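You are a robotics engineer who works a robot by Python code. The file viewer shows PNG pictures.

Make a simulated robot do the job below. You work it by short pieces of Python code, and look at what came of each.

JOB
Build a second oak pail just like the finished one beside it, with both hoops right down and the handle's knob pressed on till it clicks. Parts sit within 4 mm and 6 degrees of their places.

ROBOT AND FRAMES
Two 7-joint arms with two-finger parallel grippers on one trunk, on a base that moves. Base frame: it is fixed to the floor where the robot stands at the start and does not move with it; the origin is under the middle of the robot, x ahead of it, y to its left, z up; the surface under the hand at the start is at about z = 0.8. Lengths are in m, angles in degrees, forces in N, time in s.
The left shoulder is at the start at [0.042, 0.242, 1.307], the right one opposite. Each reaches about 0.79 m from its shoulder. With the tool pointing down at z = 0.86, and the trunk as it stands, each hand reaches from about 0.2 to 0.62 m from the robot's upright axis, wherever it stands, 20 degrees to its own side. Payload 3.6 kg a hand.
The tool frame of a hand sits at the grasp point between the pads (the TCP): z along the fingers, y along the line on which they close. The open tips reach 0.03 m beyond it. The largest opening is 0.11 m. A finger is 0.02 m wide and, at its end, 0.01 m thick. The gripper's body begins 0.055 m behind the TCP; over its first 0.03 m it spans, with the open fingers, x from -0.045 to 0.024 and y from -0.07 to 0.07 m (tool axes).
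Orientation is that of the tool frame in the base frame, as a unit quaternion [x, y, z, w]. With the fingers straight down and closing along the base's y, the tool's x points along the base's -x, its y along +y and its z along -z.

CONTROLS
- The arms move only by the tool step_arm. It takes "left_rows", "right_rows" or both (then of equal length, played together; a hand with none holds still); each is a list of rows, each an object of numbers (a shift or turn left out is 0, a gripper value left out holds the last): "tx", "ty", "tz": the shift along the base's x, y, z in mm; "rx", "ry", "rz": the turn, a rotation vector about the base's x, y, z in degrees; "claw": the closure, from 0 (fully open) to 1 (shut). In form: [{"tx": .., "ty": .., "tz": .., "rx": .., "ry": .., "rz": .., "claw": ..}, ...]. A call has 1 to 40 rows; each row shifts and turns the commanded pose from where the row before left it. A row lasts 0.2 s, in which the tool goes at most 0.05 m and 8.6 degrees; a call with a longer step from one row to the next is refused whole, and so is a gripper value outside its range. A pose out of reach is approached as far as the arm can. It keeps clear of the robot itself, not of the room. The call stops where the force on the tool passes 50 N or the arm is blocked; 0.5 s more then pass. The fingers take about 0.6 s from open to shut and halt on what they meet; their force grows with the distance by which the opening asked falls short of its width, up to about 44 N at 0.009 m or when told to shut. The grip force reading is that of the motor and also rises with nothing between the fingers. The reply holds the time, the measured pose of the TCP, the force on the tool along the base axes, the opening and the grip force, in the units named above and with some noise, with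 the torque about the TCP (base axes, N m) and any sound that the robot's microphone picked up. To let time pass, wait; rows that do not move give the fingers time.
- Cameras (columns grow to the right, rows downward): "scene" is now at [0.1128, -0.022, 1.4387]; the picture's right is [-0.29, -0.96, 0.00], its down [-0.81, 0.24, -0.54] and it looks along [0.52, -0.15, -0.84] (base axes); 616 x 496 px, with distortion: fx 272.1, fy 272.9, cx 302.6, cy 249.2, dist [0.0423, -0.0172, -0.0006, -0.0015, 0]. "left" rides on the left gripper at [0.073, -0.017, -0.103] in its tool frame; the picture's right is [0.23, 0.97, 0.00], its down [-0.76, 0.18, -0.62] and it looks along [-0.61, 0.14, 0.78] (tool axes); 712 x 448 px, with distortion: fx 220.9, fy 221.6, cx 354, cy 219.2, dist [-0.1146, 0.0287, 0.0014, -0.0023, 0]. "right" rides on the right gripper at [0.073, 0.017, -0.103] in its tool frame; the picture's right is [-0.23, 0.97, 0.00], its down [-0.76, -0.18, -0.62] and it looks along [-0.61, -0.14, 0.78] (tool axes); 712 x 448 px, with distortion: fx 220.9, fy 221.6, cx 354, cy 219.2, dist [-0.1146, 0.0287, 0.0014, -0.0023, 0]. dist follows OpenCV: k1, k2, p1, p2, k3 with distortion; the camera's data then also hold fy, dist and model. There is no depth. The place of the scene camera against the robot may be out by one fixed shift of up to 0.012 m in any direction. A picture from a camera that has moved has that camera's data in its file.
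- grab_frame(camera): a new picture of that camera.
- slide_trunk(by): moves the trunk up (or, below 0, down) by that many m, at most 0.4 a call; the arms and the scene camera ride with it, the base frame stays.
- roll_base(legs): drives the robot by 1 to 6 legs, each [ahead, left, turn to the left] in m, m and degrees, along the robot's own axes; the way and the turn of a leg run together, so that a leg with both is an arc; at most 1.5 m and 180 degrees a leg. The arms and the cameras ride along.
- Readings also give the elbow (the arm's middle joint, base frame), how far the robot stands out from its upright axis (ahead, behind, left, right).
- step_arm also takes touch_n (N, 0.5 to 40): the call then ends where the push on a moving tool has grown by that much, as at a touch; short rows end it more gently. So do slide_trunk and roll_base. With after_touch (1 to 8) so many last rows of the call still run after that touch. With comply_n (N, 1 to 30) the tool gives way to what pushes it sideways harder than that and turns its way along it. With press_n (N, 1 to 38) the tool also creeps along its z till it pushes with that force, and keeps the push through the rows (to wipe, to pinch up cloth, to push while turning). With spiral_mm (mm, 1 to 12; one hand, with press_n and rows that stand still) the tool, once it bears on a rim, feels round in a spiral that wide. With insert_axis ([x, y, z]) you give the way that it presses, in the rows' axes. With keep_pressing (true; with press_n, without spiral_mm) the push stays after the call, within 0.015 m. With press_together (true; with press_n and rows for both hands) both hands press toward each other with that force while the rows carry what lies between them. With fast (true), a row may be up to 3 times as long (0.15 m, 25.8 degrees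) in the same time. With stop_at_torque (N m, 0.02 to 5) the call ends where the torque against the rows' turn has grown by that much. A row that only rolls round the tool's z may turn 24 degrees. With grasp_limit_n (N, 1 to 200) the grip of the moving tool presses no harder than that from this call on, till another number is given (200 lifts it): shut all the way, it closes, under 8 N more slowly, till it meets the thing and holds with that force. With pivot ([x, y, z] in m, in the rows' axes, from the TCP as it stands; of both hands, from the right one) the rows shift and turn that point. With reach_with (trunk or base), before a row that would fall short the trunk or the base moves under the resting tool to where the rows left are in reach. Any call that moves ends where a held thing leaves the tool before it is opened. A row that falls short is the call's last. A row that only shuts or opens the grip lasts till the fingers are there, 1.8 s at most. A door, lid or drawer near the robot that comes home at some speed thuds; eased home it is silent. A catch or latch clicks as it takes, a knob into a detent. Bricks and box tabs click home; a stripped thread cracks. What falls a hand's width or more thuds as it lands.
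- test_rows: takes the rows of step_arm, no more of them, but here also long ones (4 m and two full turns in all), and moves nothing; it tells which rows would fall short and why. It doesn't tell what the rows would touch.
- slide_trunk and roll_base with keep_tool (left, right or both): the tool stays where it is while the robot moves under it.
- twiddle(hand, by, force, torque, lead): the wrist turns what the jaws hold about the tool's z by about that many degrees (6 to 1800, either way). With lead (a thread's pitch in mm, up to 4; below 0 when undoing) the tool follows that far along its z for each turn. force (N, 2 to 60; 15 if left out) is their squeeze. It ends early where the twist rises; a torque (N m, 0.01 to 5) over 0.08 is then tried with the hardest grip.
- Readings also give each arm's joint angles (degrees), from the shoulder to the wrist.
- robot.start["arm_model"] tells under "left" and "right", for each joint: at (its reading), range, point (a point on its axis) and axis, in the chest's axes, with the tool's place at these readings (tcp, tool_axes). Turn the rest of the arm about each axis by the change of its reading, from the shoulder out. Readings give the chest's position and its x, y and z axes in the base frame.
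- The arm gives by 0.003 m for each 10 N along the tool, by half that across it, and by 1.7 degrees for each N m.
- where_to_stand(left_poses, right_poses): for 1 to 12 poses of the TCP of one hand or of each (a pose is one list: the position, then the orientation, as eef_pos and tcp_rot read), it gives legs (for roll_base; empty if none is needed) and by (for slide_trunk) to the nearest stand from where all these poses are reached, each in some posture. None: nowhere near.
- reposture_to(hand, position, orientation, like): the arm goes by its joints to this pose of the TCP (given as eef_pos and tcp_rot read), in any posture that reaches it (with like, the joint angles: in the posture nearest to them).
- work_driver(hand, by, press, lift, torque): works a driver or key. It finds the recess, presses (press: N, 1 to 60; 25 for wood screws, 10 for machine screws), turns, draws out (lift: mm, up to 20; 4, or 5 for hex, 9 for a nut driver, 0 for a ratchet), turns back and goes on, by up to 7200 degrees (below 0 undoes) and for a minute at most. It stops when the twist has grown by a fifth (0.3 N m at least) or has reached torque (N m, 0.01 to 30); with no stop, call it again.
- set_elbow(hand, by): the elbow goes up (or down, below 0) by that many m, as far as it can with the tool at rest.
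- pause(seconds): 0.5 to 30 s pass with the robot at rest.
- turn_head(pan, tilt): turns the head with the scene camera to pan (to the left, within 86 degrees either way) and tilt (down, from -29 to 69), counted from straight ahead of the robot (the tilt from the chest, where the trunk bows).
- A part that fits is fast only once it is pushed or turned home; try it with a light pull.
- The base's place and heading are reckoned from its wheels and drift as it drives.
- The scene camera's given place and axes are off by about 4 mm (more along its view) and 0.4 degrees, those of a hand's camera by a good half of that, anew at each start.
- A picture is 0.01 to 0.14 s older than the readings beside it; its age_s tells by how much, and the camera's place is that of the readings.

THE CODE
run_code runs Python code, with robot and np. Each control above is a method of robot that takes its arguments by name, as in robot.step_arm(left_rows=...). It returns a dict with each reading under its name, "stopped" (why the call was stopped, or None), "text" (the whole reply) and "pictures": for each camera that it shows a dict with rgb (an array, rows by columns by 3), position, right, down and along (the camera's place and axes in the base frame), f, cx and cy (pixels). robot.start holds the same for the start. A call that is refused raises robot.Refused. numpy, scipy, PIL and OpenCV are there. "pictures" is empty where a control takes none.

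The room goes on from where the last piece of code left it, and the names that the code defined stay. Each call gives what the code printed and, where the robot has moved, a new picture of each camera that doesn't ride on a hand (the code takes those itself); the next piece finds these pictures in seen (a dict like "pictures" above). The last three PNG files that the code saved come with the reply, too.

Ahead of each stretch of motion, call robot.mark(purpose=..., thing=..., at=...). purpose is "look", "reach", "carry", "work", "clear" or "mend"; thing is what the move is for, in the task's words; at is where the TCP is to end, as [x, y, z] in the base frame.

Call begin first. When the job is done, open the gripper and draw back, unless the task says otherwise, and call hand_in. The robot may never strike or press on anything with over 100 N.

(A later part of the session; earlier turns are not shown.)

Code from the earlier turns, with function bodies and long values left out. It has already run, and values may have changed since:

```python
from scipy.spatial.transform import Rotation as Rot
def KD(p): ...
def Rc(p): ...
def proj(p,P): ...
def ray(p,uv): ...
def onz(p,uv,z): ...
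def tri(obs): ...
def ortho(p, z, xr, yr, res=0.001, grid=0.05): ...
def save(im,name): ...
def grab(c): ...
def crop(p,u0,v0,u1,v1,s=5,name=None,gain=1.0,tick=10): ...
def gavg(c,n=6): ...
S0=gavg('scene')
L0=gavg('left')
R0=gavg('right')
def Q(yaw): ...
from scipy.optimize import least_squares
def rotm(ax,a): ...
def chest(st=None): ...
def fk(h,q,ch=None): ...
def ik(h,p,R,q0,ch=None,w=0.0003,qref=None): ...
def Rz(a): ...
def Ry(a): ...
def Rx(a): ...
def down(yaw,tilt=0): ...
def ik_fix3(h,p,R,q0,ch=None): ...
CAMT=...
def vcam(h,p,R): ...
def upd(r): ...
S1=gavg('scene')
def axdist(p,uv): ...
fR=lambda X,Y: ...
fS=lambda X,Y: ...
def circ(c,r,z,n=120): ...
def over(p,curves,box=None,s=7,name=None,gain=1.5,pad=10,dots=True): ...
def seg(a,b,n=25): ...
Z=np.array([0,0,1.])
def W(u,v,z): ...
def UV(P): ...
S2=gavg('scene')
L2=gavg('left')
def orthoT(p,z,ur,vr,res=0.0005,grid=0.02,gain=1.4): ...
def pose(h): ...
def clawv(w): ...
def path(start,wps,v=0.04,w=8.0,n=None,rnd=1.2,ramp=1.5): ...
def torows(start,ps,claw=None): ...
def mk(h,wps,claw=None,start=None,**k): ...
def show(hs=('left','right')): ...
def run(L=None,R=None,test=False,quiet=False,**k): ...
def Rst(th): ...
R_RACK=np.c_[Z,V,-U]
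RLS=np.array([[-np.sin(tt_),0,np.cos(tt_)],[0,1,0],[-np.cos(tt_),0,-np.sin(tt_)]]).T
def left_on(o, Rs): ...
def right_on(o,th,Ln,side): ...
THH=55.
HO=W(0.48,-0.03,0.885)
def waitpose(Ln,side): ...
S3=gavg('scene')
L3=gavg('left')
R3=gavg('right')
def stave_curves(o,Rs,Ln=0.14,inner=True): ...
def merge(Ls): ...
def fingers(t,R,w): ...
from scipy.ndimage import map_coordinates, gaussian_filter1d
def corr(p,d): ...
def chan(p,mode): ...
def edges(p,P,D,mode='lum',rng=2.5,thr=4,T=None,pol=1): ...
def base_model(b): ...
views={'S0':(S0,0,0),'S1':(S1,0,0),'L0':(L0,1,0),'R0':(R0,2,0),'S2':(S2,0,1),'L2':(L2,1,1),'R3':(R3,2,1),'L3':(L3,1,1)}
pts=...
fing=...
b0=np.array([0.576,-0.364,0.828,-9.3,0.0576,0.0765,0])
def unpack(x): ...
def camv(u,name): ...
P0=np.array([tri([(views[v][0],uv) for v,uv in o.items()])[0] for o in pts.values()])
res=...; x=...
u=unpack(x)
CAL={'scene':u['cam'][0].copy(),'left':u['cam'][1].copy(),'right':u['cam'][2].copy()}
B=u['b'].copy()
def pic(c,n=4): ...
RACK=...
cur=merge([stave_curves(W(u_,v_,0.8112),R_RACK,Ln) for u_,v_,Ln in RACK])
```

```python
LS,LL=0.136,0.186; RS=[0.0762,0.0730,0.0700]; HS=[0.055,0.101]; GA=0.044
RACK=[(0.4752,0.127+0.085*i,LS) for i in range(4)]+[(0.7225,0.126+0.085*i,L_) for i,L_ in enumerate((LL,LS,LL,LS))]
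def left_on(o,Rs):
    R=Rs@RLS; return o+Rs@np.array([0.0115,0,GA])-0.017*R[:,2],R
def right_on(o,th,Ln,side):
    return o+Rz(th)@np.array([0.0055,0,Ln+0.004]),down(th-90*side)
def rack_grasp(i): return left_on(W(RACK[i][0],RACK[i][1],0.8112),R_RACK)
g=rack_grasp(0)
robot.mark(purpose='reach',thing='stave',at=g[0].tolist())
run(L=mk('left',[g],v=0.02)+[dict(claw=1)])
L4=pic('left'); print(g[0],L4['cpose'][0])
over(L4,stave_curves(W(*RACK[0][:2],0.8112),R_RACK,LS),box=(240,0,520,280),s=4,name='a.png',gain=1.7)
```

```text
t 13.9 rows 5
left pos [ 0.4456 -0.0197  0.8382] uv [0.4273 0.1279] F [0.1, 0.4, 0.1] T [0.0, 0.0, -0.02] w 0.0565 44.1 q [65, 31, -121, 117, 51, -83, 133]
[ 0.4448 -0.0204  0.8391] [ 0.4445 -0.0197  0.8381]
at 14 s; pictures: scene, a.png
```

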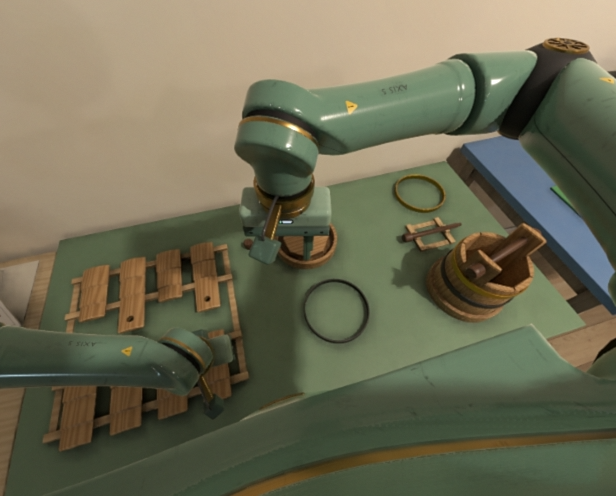

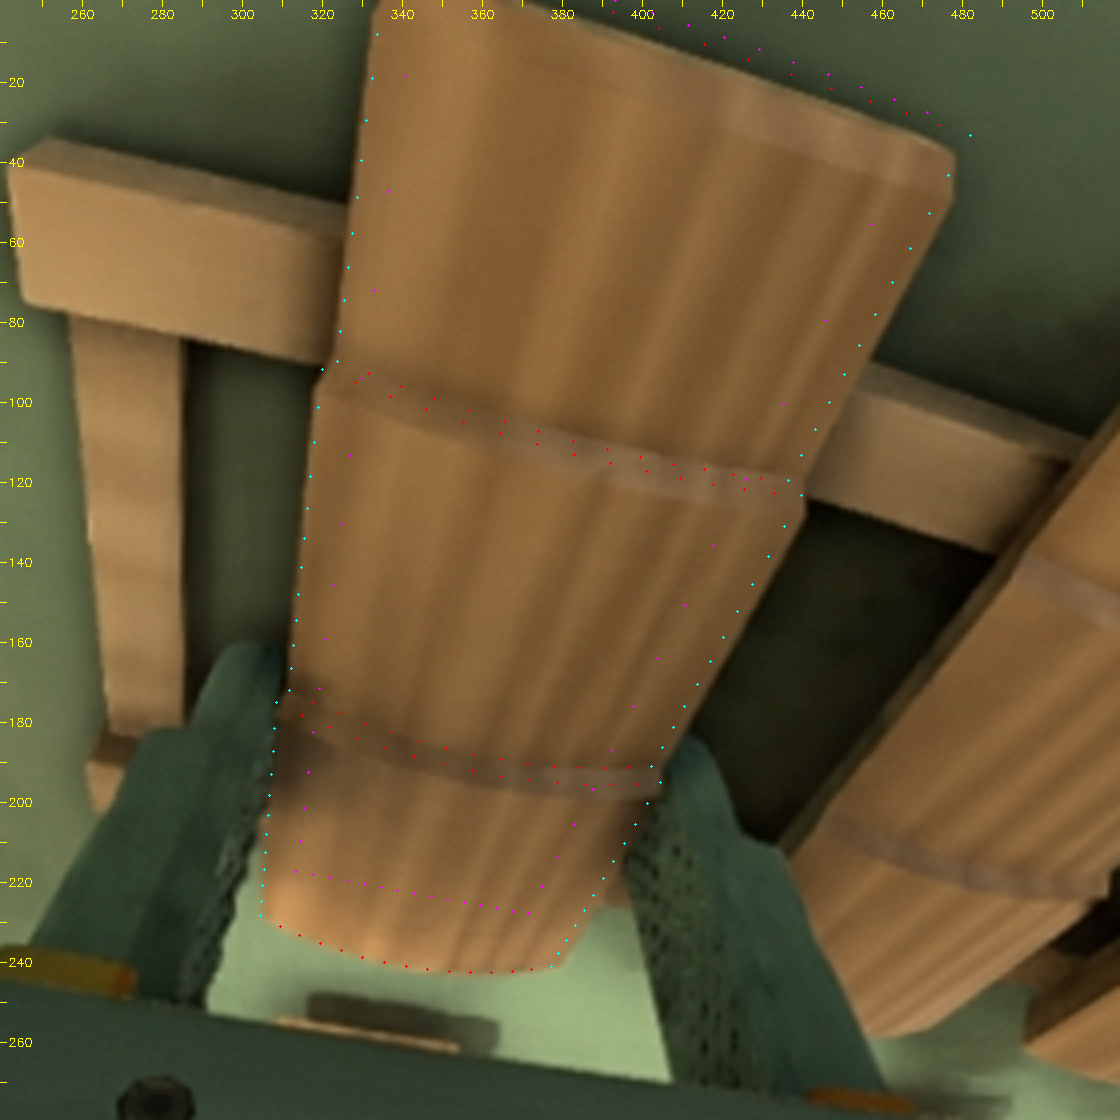

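```python
LS,LL=0.135,0.185
RACK=[(a,b,LS if c<0.15 else LL) for a,b,c in RACK]
lh=left_on(HO,Rst(THH))
robot.mark(purpose='carry',thing='stave',at=lh[0].tolist())
run(L=mk('left',[(g[0]+0.045*Z,g[1],0.02),lh]))
L5=pic('left');R5=pic('right');S5=pic('scene'); print(lh[0],L5['cpose'][0])
def held_left(ps):
    t,R=ps; Rs=R@RLS.T; return t+0.017*R[:,2]-Rs@np.array([0.0115,0,GA]),Rs
o,Rs=held_left(pose('left')); print(o,HO,Rot.from_matrix(Rs).as_euler('xyz',degrees=True))
over(L5,stave_curves(o,Rs,LS),box=(240,0,520,280),s=4,name='a.png',gain=1.5)
over(R5,stave_curves(o,Rs,LS),s=None,name='b.png',gain=1.5,pad=25)
over(S5,stave_curves(o,Rs,LS),s=None,name='c.png',gain=1.5,pad=35)
```

```text
t 18.0 rows 18
left pos [ 0.459  -0.1623  0.9347] uv [ 0.4868 -0.0023] F [0.7, -0.5, -0.7] T [0.03, -0.02, -0.02] w 0.0565 43.6 q [42, 31, -76, 84, 149, -59, 94]
[ 0.4594 -0.1633  0.9334] [ 0.4584 -0.1628  0.934 ]
[ 0.443  -0.1852  0.8863] [ 0.4434 -0.1862  0.885 ] [-0.083   0.0228 54.8741]
at 18 s; pictures: scene, a.png, b.png, c.png
```

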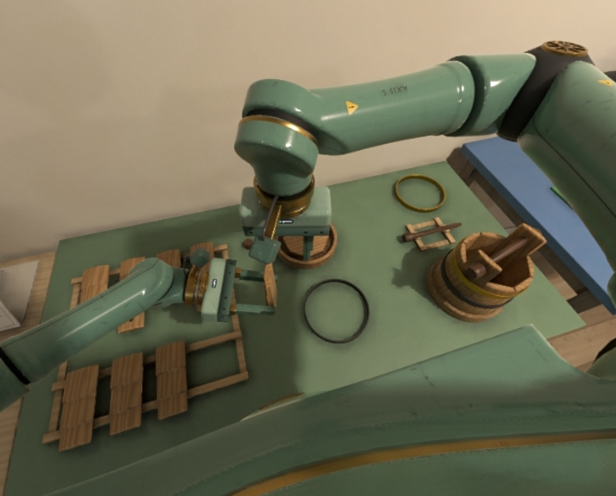

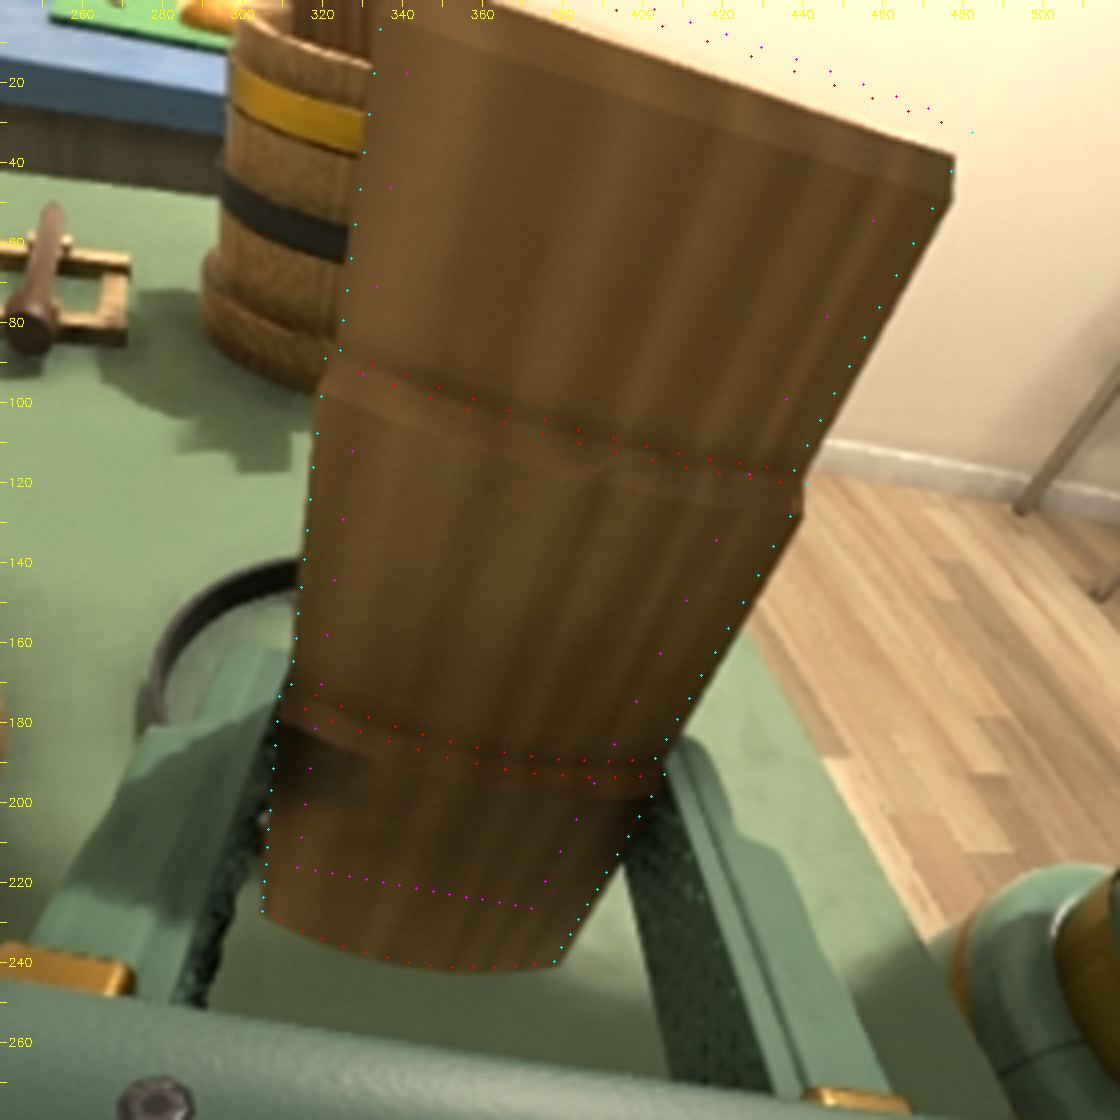

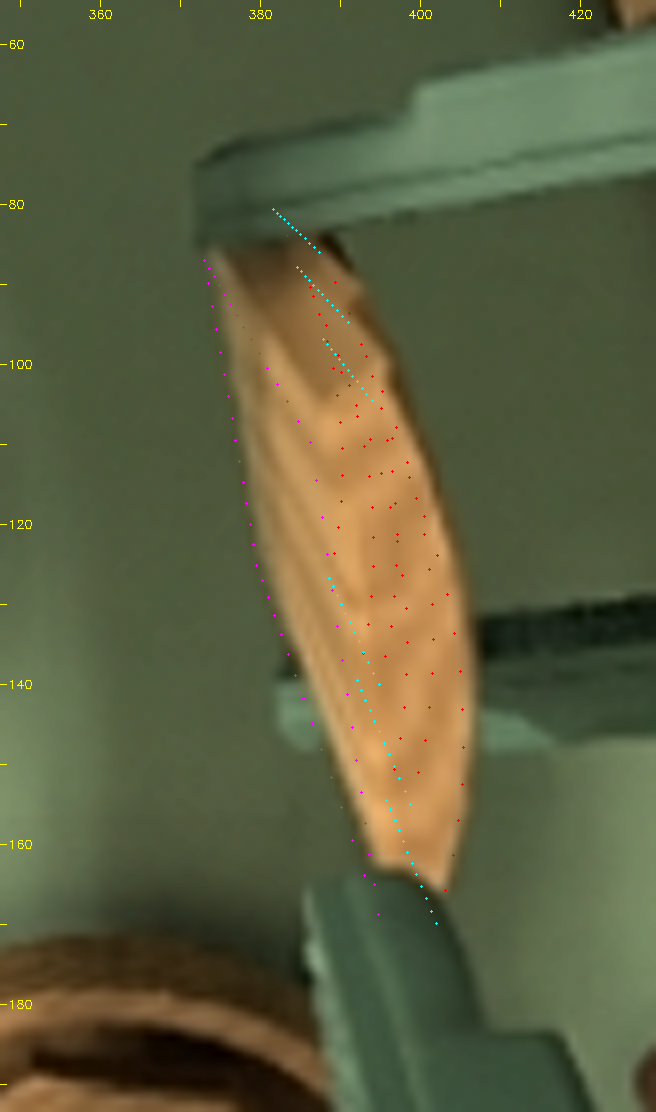

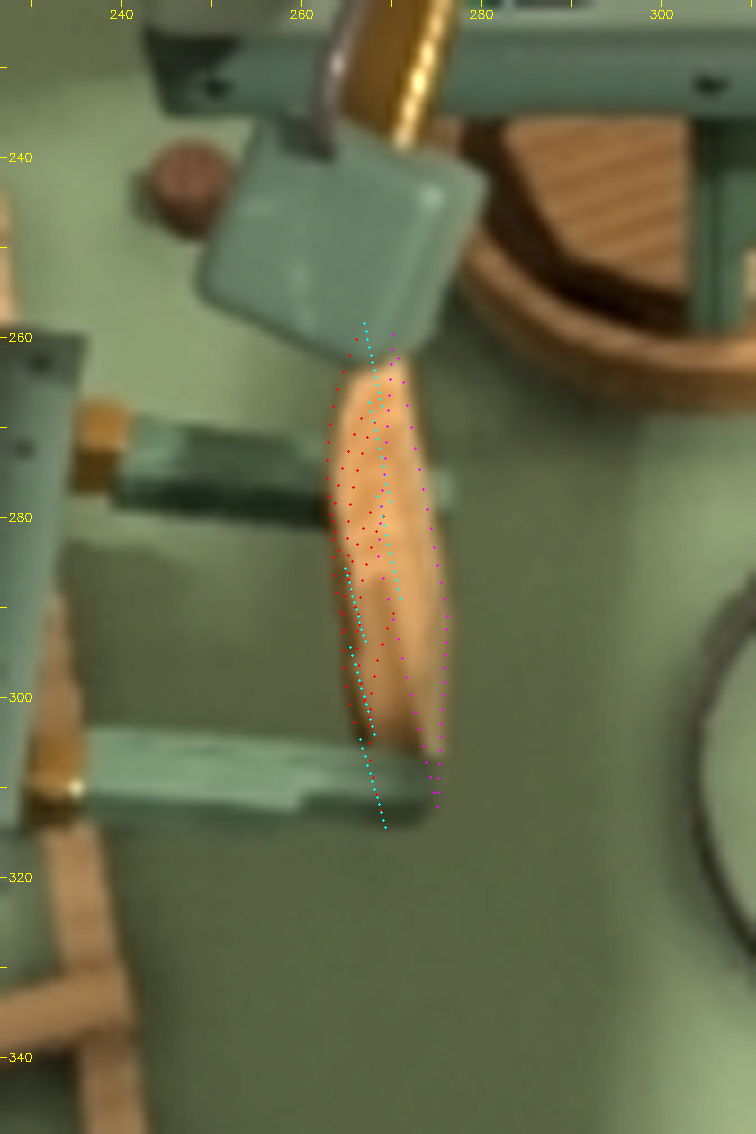

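```python
AP=0.0598
def left_on(o,Rs):
    R=Rs@RLS; return o+Rs@np.array([0.0107,0,GA])-0.017*R[:,2],R
def held_left(ps):
    t,R=ps; Rs=R@RLS.T; return t+0.017*R[:,2]-Rs@np.array([0.0107,0,GA]),Rs
def rack_grasp(i): return left_on(W(RACK[i][0],RACK[i][1],0.812),R_RACK)
def right_on(o,th,Ln,side): return o+Rz(th)@np.array([0.005,0,Ln+0.004]),down(th-90*side)
o,Rs=held_left(pose('left')); h=right_on(o,THH,LS,1)
robot.mark(purpose='reach',thing='stave',at=h[0].tolist())
run(R=mk('right',[(h[0]+0.045*Z,h[1]),(h[0],h[1],0.02)],v=0.025)+[dict(claw=1)]); show(['left'])
R6=pic('right');L6=pic('left'); print(h[0],R6['cpose'][0])
over(R6,stave_curves(o,Rs,LS),s=None,name='b.png',gain=1.5,pad=25)
over(L6,stave_curves(o,Rs,LS),box=(240,0,520,280),s=4,name='a.png',gain=1.5)
```

```text
t 20.2 rows 7
right pos [ 0.4468 -0.1824  1.0293] uv [ 0.4819 -0.0253] F [1.1, 2.1, 0.3] T [0.21, -0.11, -0.08] w 0.011 44.0 q [80, 19, -93, 114, -139, 107, -103]
left pos [ 0.4573 -0.1623  0.9344] uv [ 0.4852 -0.0029] F [-0.5, -1.7, 0.2] T [-0.06, 0.13, 0.1] w 0.0565 44.7 q [42, 31, -76, 83, 149, -59, 94]
[ 0.4463 -0.1804  1.0253] [ 0.4471 -0.182   1.0289]
at 20 s; pictures: scene, b.png, a.png
```

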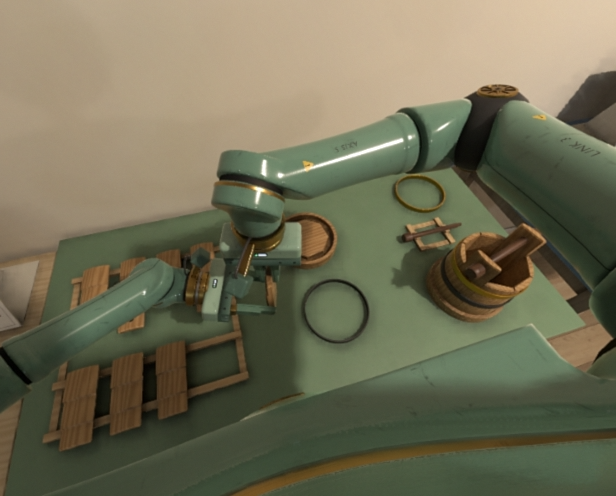

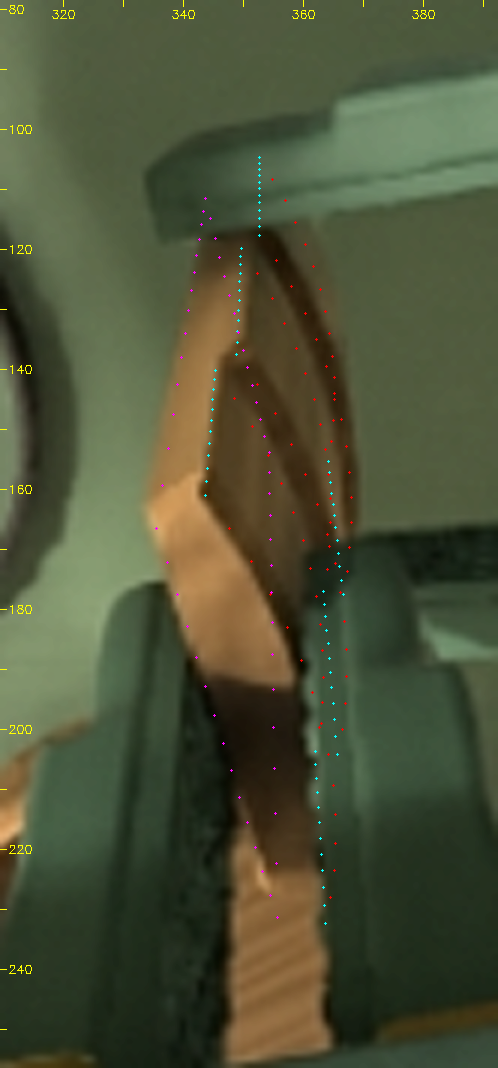

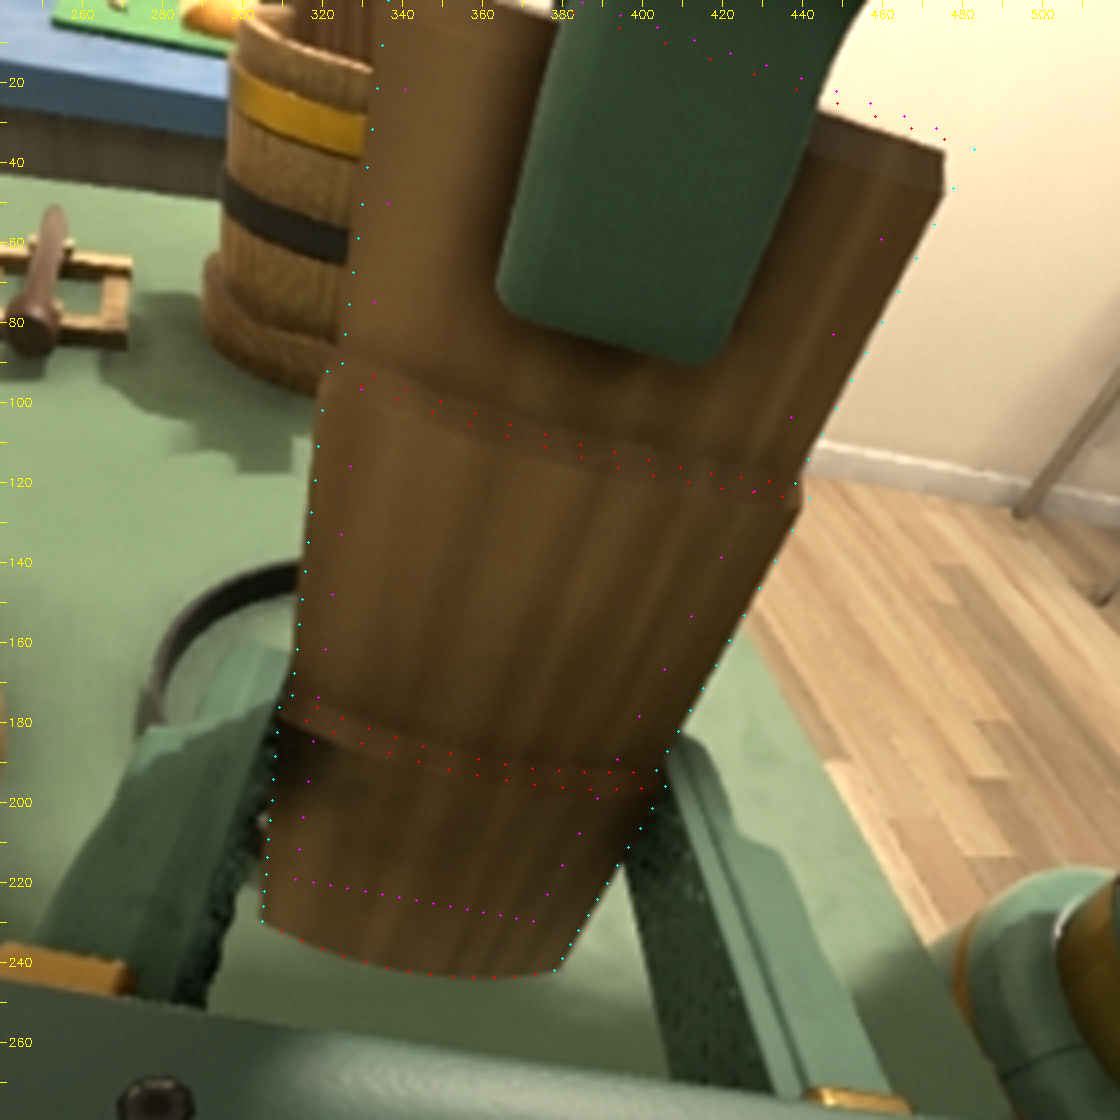

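```python
AP=0.0588; RS=[0.0762,0.0735,0.0705]
def left_on(o,Rs):
    R=Rs@RLS; return o+Rs@np.array([0.0115,0,GA])-0.017*R[:,2],R
def held_left(ps):
    t,R=ps; Rs=R@RLS.T; return t+0.017*R[:,2]-Rs@np.array([0.0115,0,GA]),Rs
def rack_grasp(i): return left_on(W(RACK[i][0],RACK[i][1],0.8112),R_RACK)
def right_on(o,th,Ln,side): return o+Rz(th)@np.array([0.0056,0,Ln+0.004]),down(th-90*side)
def slot(k): th=B[3]+45*k; return np.array([B[0],B[1],0])+Rz(th)[:,0]*0.0590,th
still=lambda n:[dict(tx=0) for _ in range(n)]
HZ=pose('right')[0][2]-held_left(pose('left'))[0][2]; print(HZ)
def slot_pose(k,side,zb,dn=0,dt=0):
    o,th=slot(k); return o+Rz(th)@np.array([0.0056+dn,dt,zb+HZ]),down(th-90*side)
def left_to_rack(i):
    t,R=pose('left'); g=rack_grasp(i)
    return [dict(claw=clawv(0.074))]+mk('left',[(t-0.035*R[:,2],R,0.025),(g[0]+0.075*Z,g[1]),(g[0]+0.05*Z,None,0.025)])
tgt=slot_pose(-1,1,0.840)
robot.mark(purpose='carry',thing='stave',at=slot_pose(-1,1,0.814)[0].tolist())
run(L=left_to_rack(1),R=still(3)+mk('right',[slot_pose(-1,1,0.865),(tgt[0],None,0.02)]))
R7=pic('right');S7=pic('scene');L7=pic('left'); print(tgt[0],R7['cpose'][0])
def held_right(ps,side):
    t,R=ps; Rs=R@down(-90*side).T; return t-Rs@np.array([0.0056,0,HZ]),Rs
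def base_curves(b=None):
    b=B if b is None else b; c=np.array([b[0],b[1],b[2]]); r=b[4]/np.cos(np.pi/8); cs=[c+r*Rz(b[3]+22.5+45*k)[:,0] for k in range(9)]
    return [np.vstack([seg(cs[k],cs[k+1],12) for k in range(8)]),circ(b,b[5],b[2]+b[6])]
o,Rs=held_right(R7['cpose'],1)
over(R7,stave_curves(o,Rs,LS)+base_curves(),s=None,name='a.png',gain=1.5,pad=15)
over(S7,stave_curves(o,Rs,LS)+base_curves(),s=None,name='b.png',gain=1.5,pad=15)
```

```text
0.14308878886077014
t 25.5 rows 20
left pos [0.474  0.0592 0.8885] uv [0.4282 0.2118] F [-0.3, 0.5, 0.5] T [0.01, -0.01, -0.01] w 0.074 0.1 q [50, 55, -97, 130, 52, -88, 112]
right pos [ 0.6109 -0.4134  0.9814] uv [ 0.7129 -0.1895] F [0.4, 0.1, -0.4] T [0.0, -0.03, 0.01] w 0.0109 43.7 q [72, 22, -74, 60, -143, 104, -52]
[ 0.6136 -0.4127  0.9831] [ 0.6118 -0.4125  0.983 ]
at 26 s; pictures: scene, a.png, b.png
```

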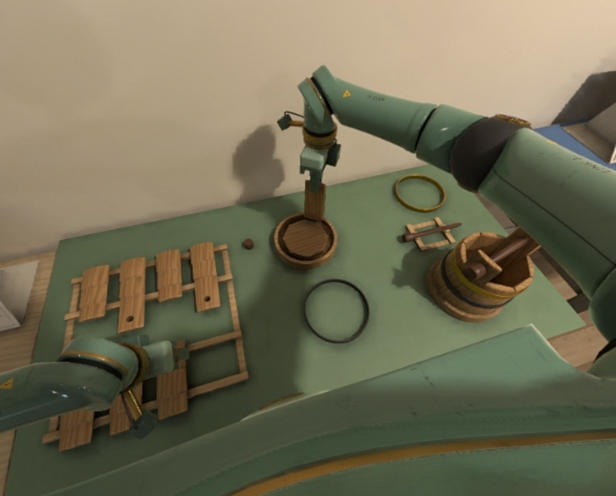

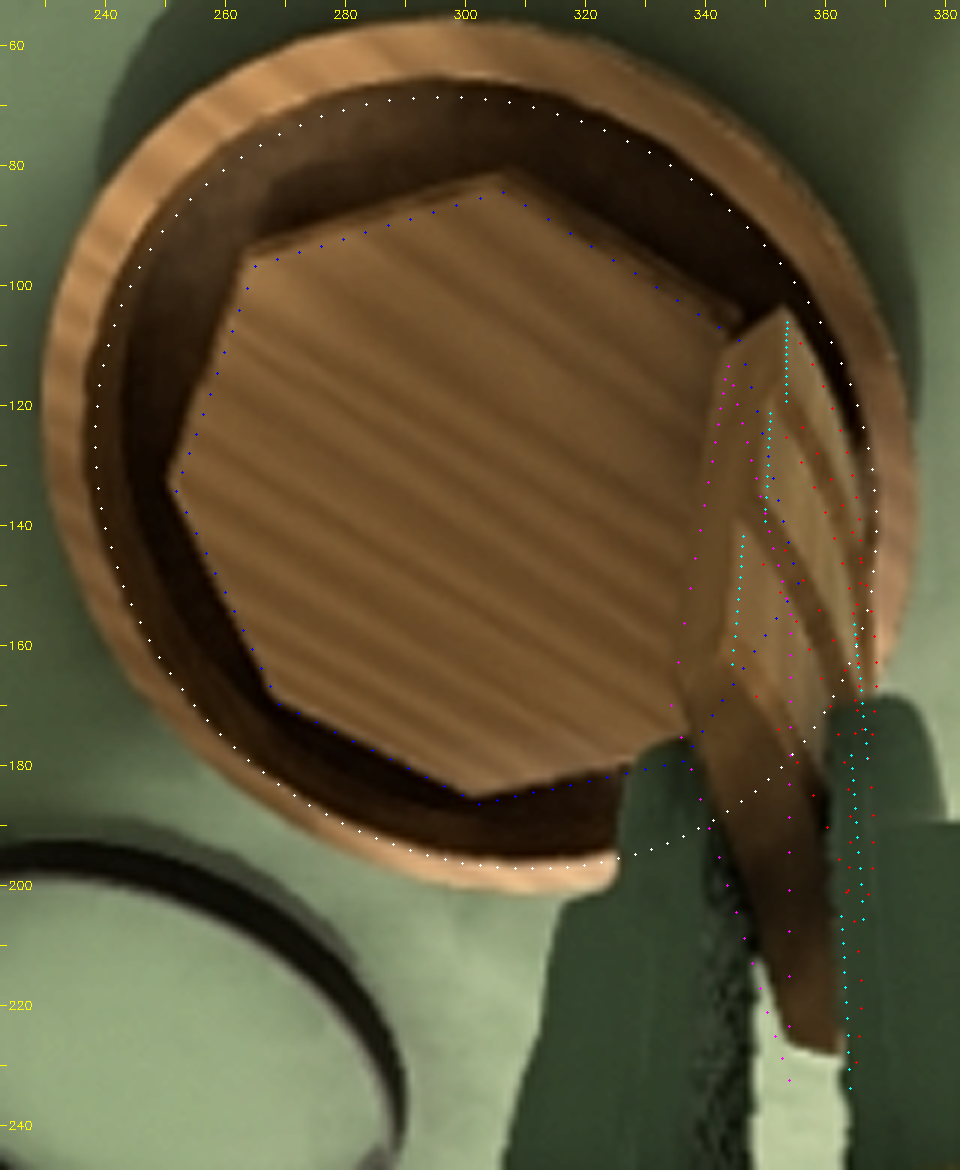

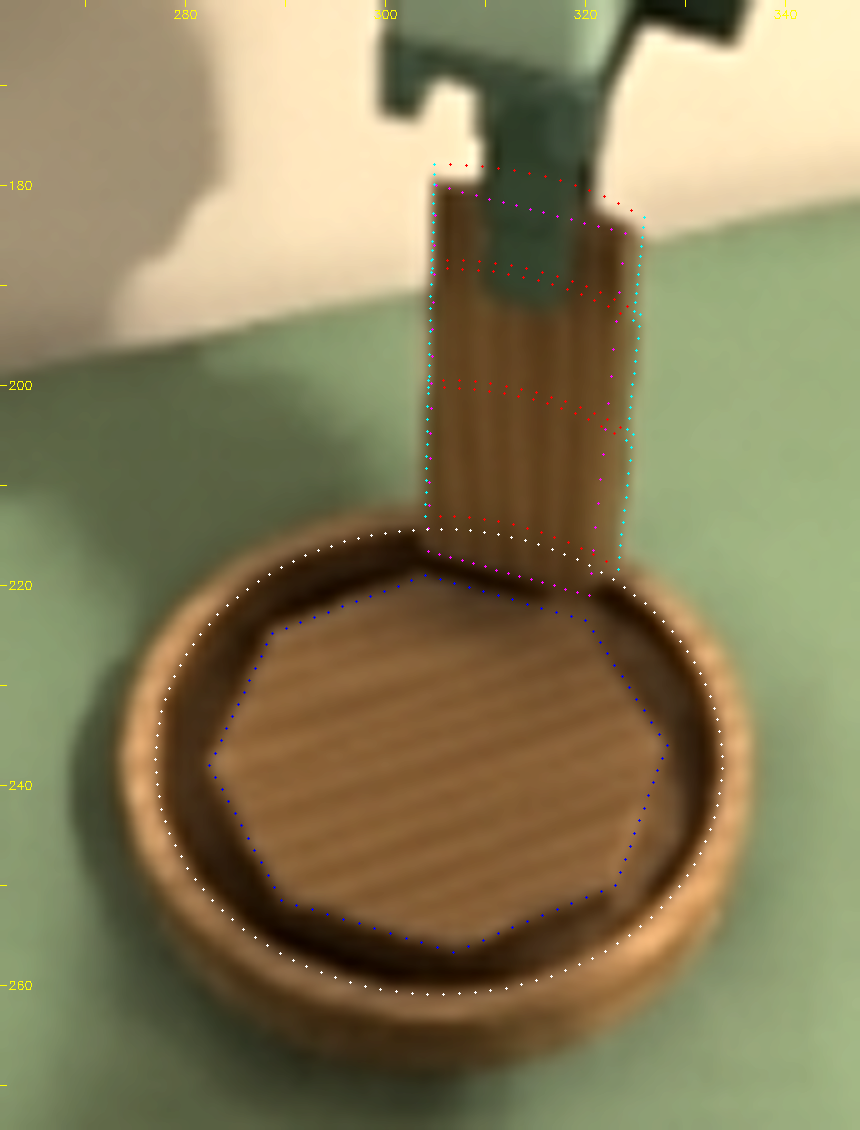

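```python
def fit_base(p,b=None,free=(0,1,3),thr=8,mask=None,rng0=3.5,verbose=True):
    b=(B if b is None else b).copy(); free=list(free); sc=np.array([1e-3,1e-3,1e-3,1,1e-3,1e-3,1e-3])[free]
    for rng in (rng0,1.8,1.2):
        P,D,T=base_model(b); i,q,n=edges(p,P,D,'r',rng=rng,thr=thr,T=T)
        if mask is not None: ok=mask(q); i,q,n=i[ok],q[ok],n[ok]
        def f(x):
            bb=b.copy(); bb[free]+=x*sc; return ((proj(p,base_model(bb)[0][i])-q)*n).sum(1)
        s=least_squares(f,np.zeros(len(free)),loss='cauchy',f_scale=0.4); b[free]+=s.x*sc
    if verbose: print('base fit',b,len(i),np.round(np.median(abs(s.fun)),2))
    return b
b7=fit_base(R7); b7z=fit_base(R7,b7,free=(0,1,2,3)); b7s=fit_base(R7,b7,free=(0,1,3,4,5,6)); bs=fit_base(S7)
th=b7[3]-45
for zb in (0.838,0.840,0.842):
    X=onz(R7,[(353.2,103.2),(342.9,111.2)],zb); print(zb,(X-np.r_[b7[:2],0])@Rz(th))
print('nominal',RS[0]*np.cos(np.pi/8),RS[0]*np.sin(np.pi/8),AP*np.tan(np.pi/8))
print(Rot.from_matrix(R7['cpose'][1]@tgt[1].T).as_rotvec()*57.3,Rot.from_matrix(pose('right')[1]@tgt[1].T).as_rotvec()*57.3)
print(R5['pose'][0],R5['cpose'][0],L7['cpose'][0],rack_grasp(1)[0])
over(R7,base_curves(b7s),box=(290,70,380,180),s=11,name='a.png',gain=2.2)
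```

```text
base fit [ 0.5777 -0.3576  0.8263 -9.632   0.0581  0.0773  0.0032] 63 0.21
base fit [ 0.5792 -0.3586  0.8289 -9.8084  0.0581  0.0773  0.0032] 78 0.18
base fit [ 0.5783 -0.3583  0.8263 -9.7803  0.0588  0.0779  0.0035] 79 0.19
base fit [ 0.5771 -0.3601  0.8263 -9.3153  0.0581  0.0773  0.0032] 98 0.19
0.838 [[0.0693 0.0278 0.838 ]
 [0.0569 0.0224 0.838 ]]
0.84 [[0.0695 0.0281 0.84  ]
 [0.0571 0.0228 0.84  ]]
0.842 [[0.0696 0.0284 0.842 ]
 [0.0573 0.0232 0.842 ]]
nominal 0.07039962037736006 0.029160477546219844 0.024355757467537986
[0.5805 0.2193 0.0985] [0.73   0.3524 0.2532]
[ 0.4336 -0.219   1.0869] [ 0.4342 -0.2182  1.0867] [0.4737 0.0586 0.8878] [0.4728 0.0598 0.8391]
at 26 s; pictures: a.png
```

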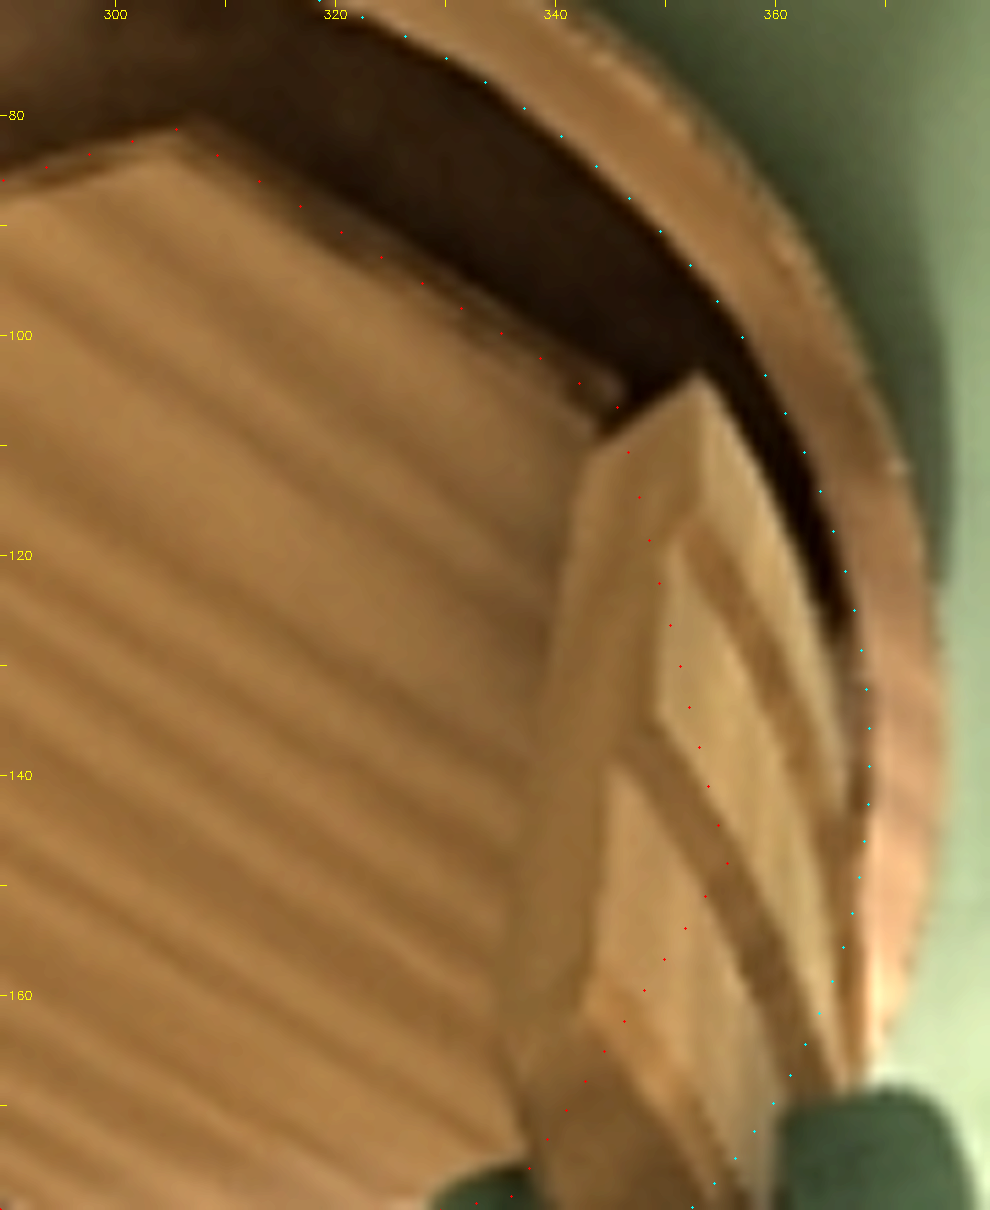

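```python
LOG=[]
def rel(h,d,rv=(0,0,0),n=1):
    d=np.array(d)*1000/n; rv=np.array(rv)/n; return [dict(tx=float(d[0]),ty=float(d[1]),tz=float(d[2]),rx=float(rv[0]),ry=float(rv[1]),rz=float(rv[2])) for _ in range(n)]
d=Rz(-54.7)@np.array([0.0016,0.0018,-0.005])
run(R=rel('right',d,(-0.6,-0.25,-0.1),2))
R8=pic('right');S8=pic('scene'); print(d,R8['cpose'][0]-R7['cpose'][0],Rot.from_matrix(R8['cpose'][1]@tgt[1].T).as_rotvec()*57.3)
b8=fit_base(R8,b7z,free=(0,1,2,3)); b8=fit_base(R8,b7z)
o,Rs=held_right(R8['cpose'],1)
X=onz(R8,[(353.2,103.2),(342.9,111.2)],o[2]); print(o[2],(X-np.r_[b8[:2],0])@Rz(b8[3]-45))
over(R8,base_curves(b8),box=(290,70,380,180),s=11,name='a.png',gain=2.2)
```

```text
t 26.2 rows 2
right pos [ 0.6145 -0.413   0.9764] uv [ 0.7161 -0.1879] F [-0.7, -1.2, -0.2] T [0.01, -0.02, -0.01] w 0.0109 44.3 q [72, 22, -74, 59, -144, 103, -51]
[ 0.0024 -0.0003 -0.005 ] [ 0.0033 -0.0005 -0.005 ] [-0.4428 -0.0853  0.1504]
base fit [  0.5801  -0.3604   0.8285 -10.0588   0.0581   0.0773   0.0032] 76 0.15
base fit [  0.5802  -0.3605   0.8289 -10.2334   0.0581   0.0773   0.0032] 77 0.17
0.8348947187274108 [[0.0701 0.03   0.8349]
 [0.0577 0.0246 0.8349]]
at 26 s; pictures: scene, a.png
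```

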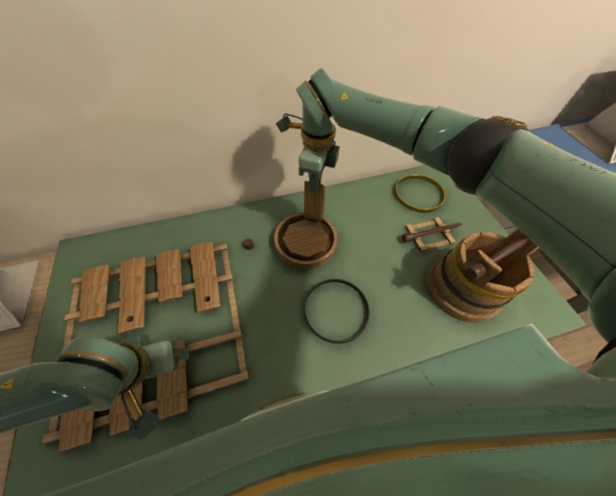

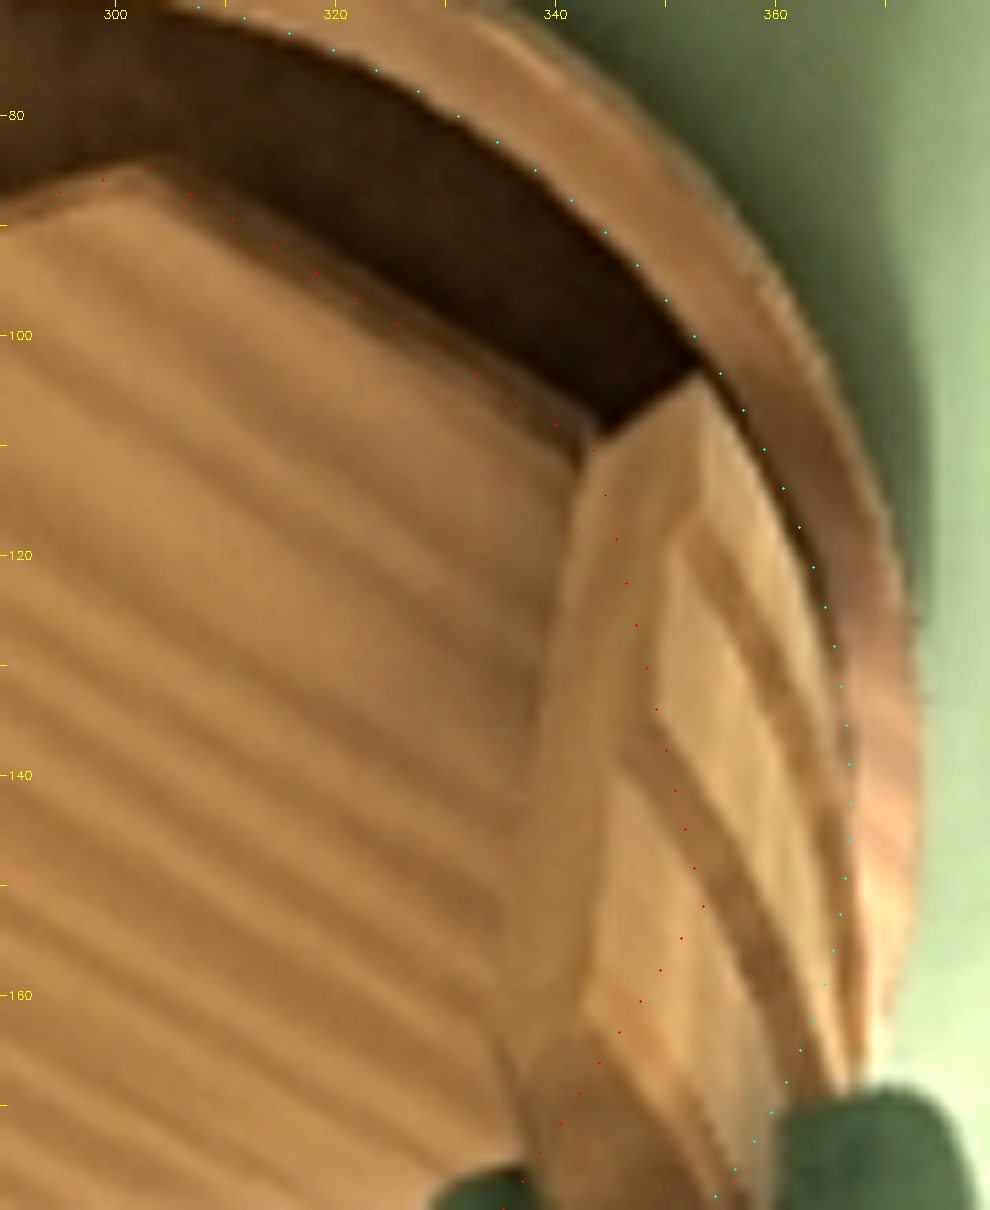

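```python
d=Rz(-54.7)@np.array([0.0008,-0.0006,-0.002])
r=run(R=rel('right',d)+rel('right',(0,0,-0.028),n=7),touch_n=4)
R9=pic('right');S9=pic('scene')
b9=fit_base(R9,b8,free=(0,1,2,3)); fit_base(S9)
o,Rs=held_right(R9['cpose'],1); print(o)
X=onz(R9,[(353.2,103.2),(342.9,111.2)],o[2]); print(o[2],(X-np.r_[b9[:2],0])@Rz(b9[3]-45))
over(R9,base_curves(b9),box=(290,70,380,180),s=11,name='a.png',gain=2.2)
crop(S9,265,165,350,275,9,'b.png',1.5)
```

```text
STOP: stopped in row 7 (right hand): the force on the tool changed by as much as was asked; the commanded pose now lies on the row's line, as far along as the tool got {'stopped in row 7 (right hand)': "the force on the tool changed by as much as was asked; the commanded pose now lies on the row's line, as far along as the tool got"}
t 28.2 rows 8
right pos [ 0.6148 -0.4131  0.9567] uv [ 0.7165 -0.1879] F [-0.6, -1.6, 0.3] T [0.01, 0.05, 0.02] w 0.0109 43.8 q [70, 20, -74, 56, -143, 100, -51]
base fit [  0.5798  -0.3595   0.8282 -10.1522   0.0581   0.0773   0.0032] 72 0.14
base fit [ 0.5771 -0.3599  0.8263 -9.1119  0.0581  0.0773  0.0032] 96 0.19
[ 0.6124 -0.4097  0.8147]
0.8146608338572776 [[0.0715 0.0298 0.8147]
 [0.0592 0.0245 0.8147]]
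at 28 s; pictures: scene, a.png, b.png
```

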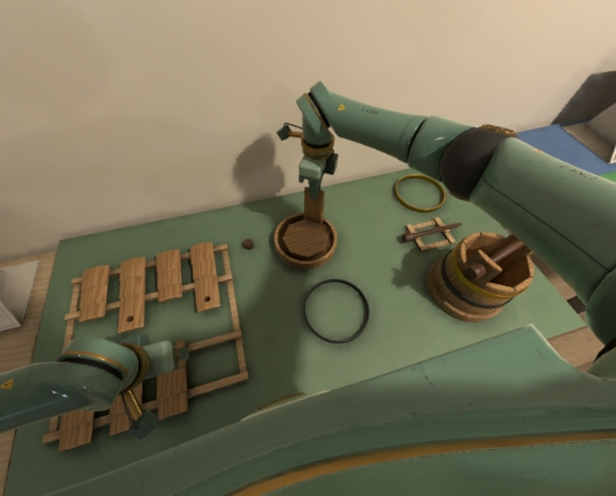

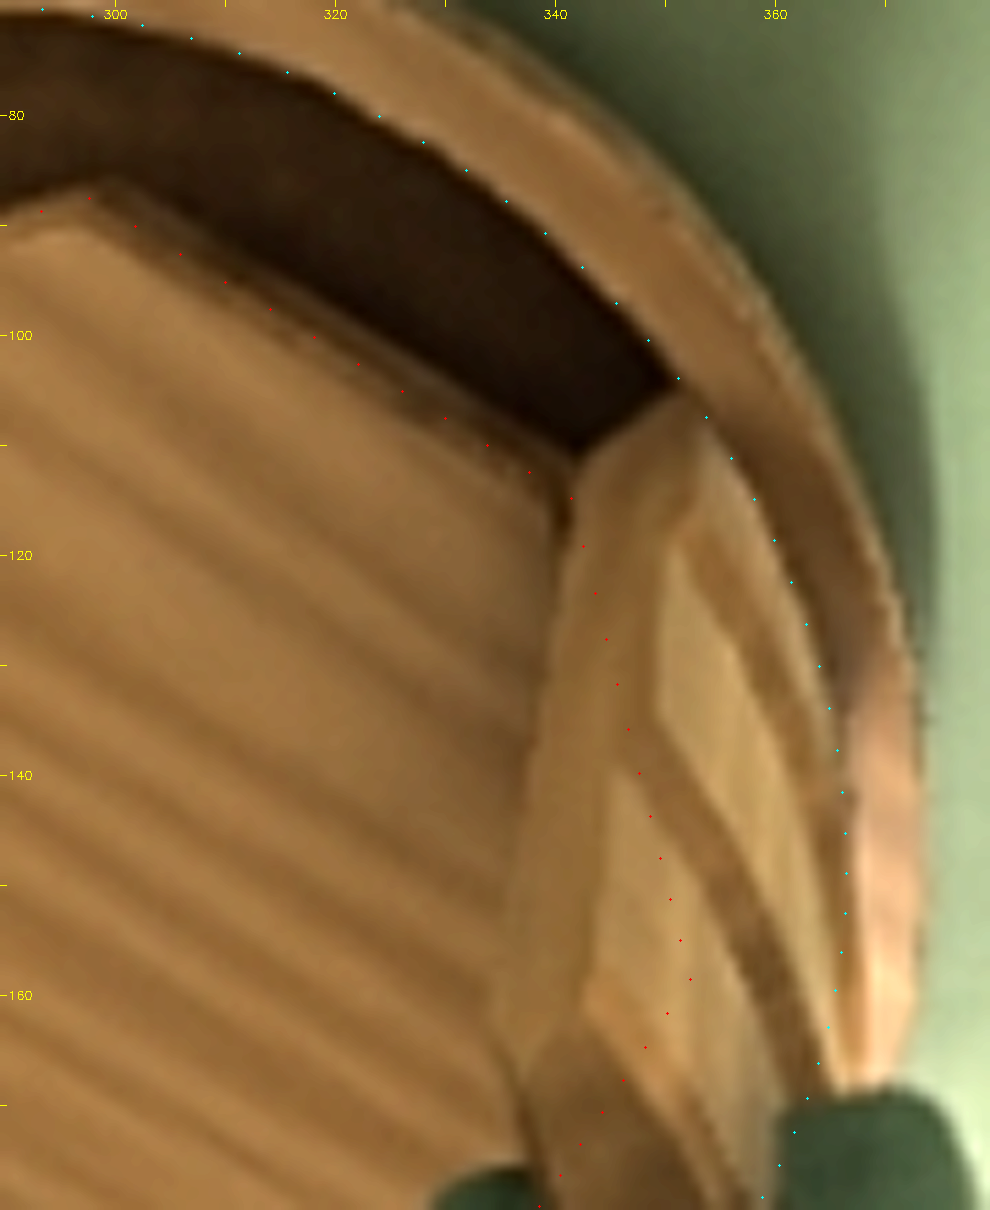

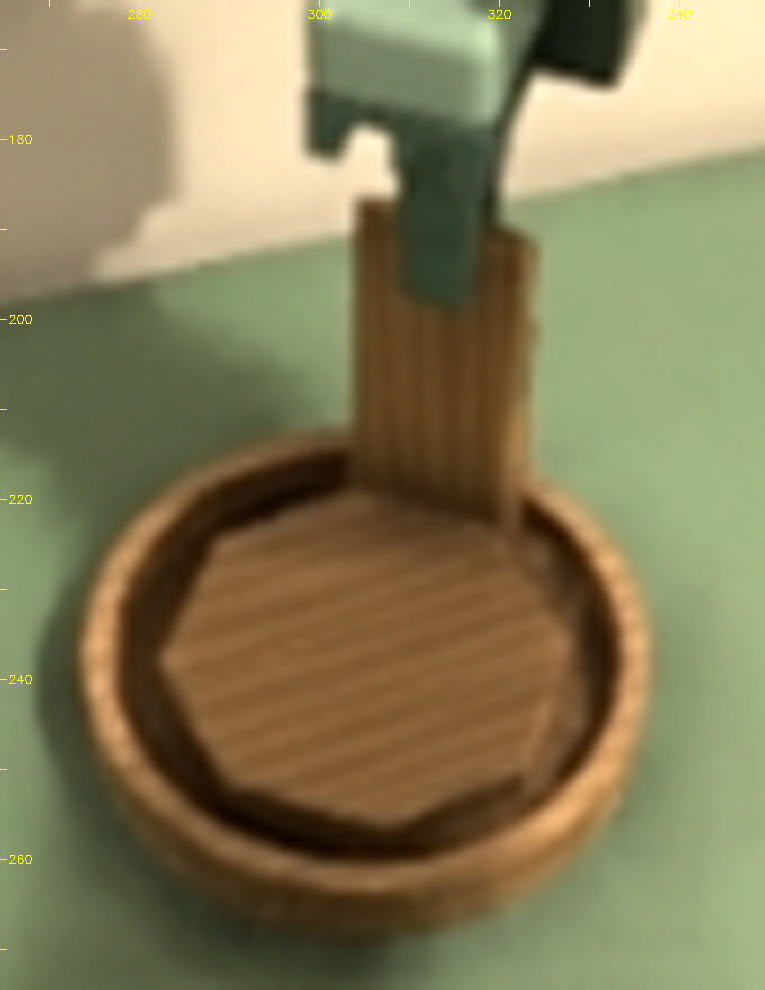

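```python
B[:4]=[0.5773,-0.3601,0.8275,-9.7]
BV=[R7,R8,R9]
def rack_over(p,i,name='a.png'):
    over(p,merge([stave_curves(W(u_,v_,0.8112),R_RACK,Ln) for u_,v_,Ln in RACK[i:i+1]]),box=(250,0,520,260),s=4,name=name,gain=1.6)
rack_over(pic('left'),1)
```

```text
at 28 s; pictures: a.png
```

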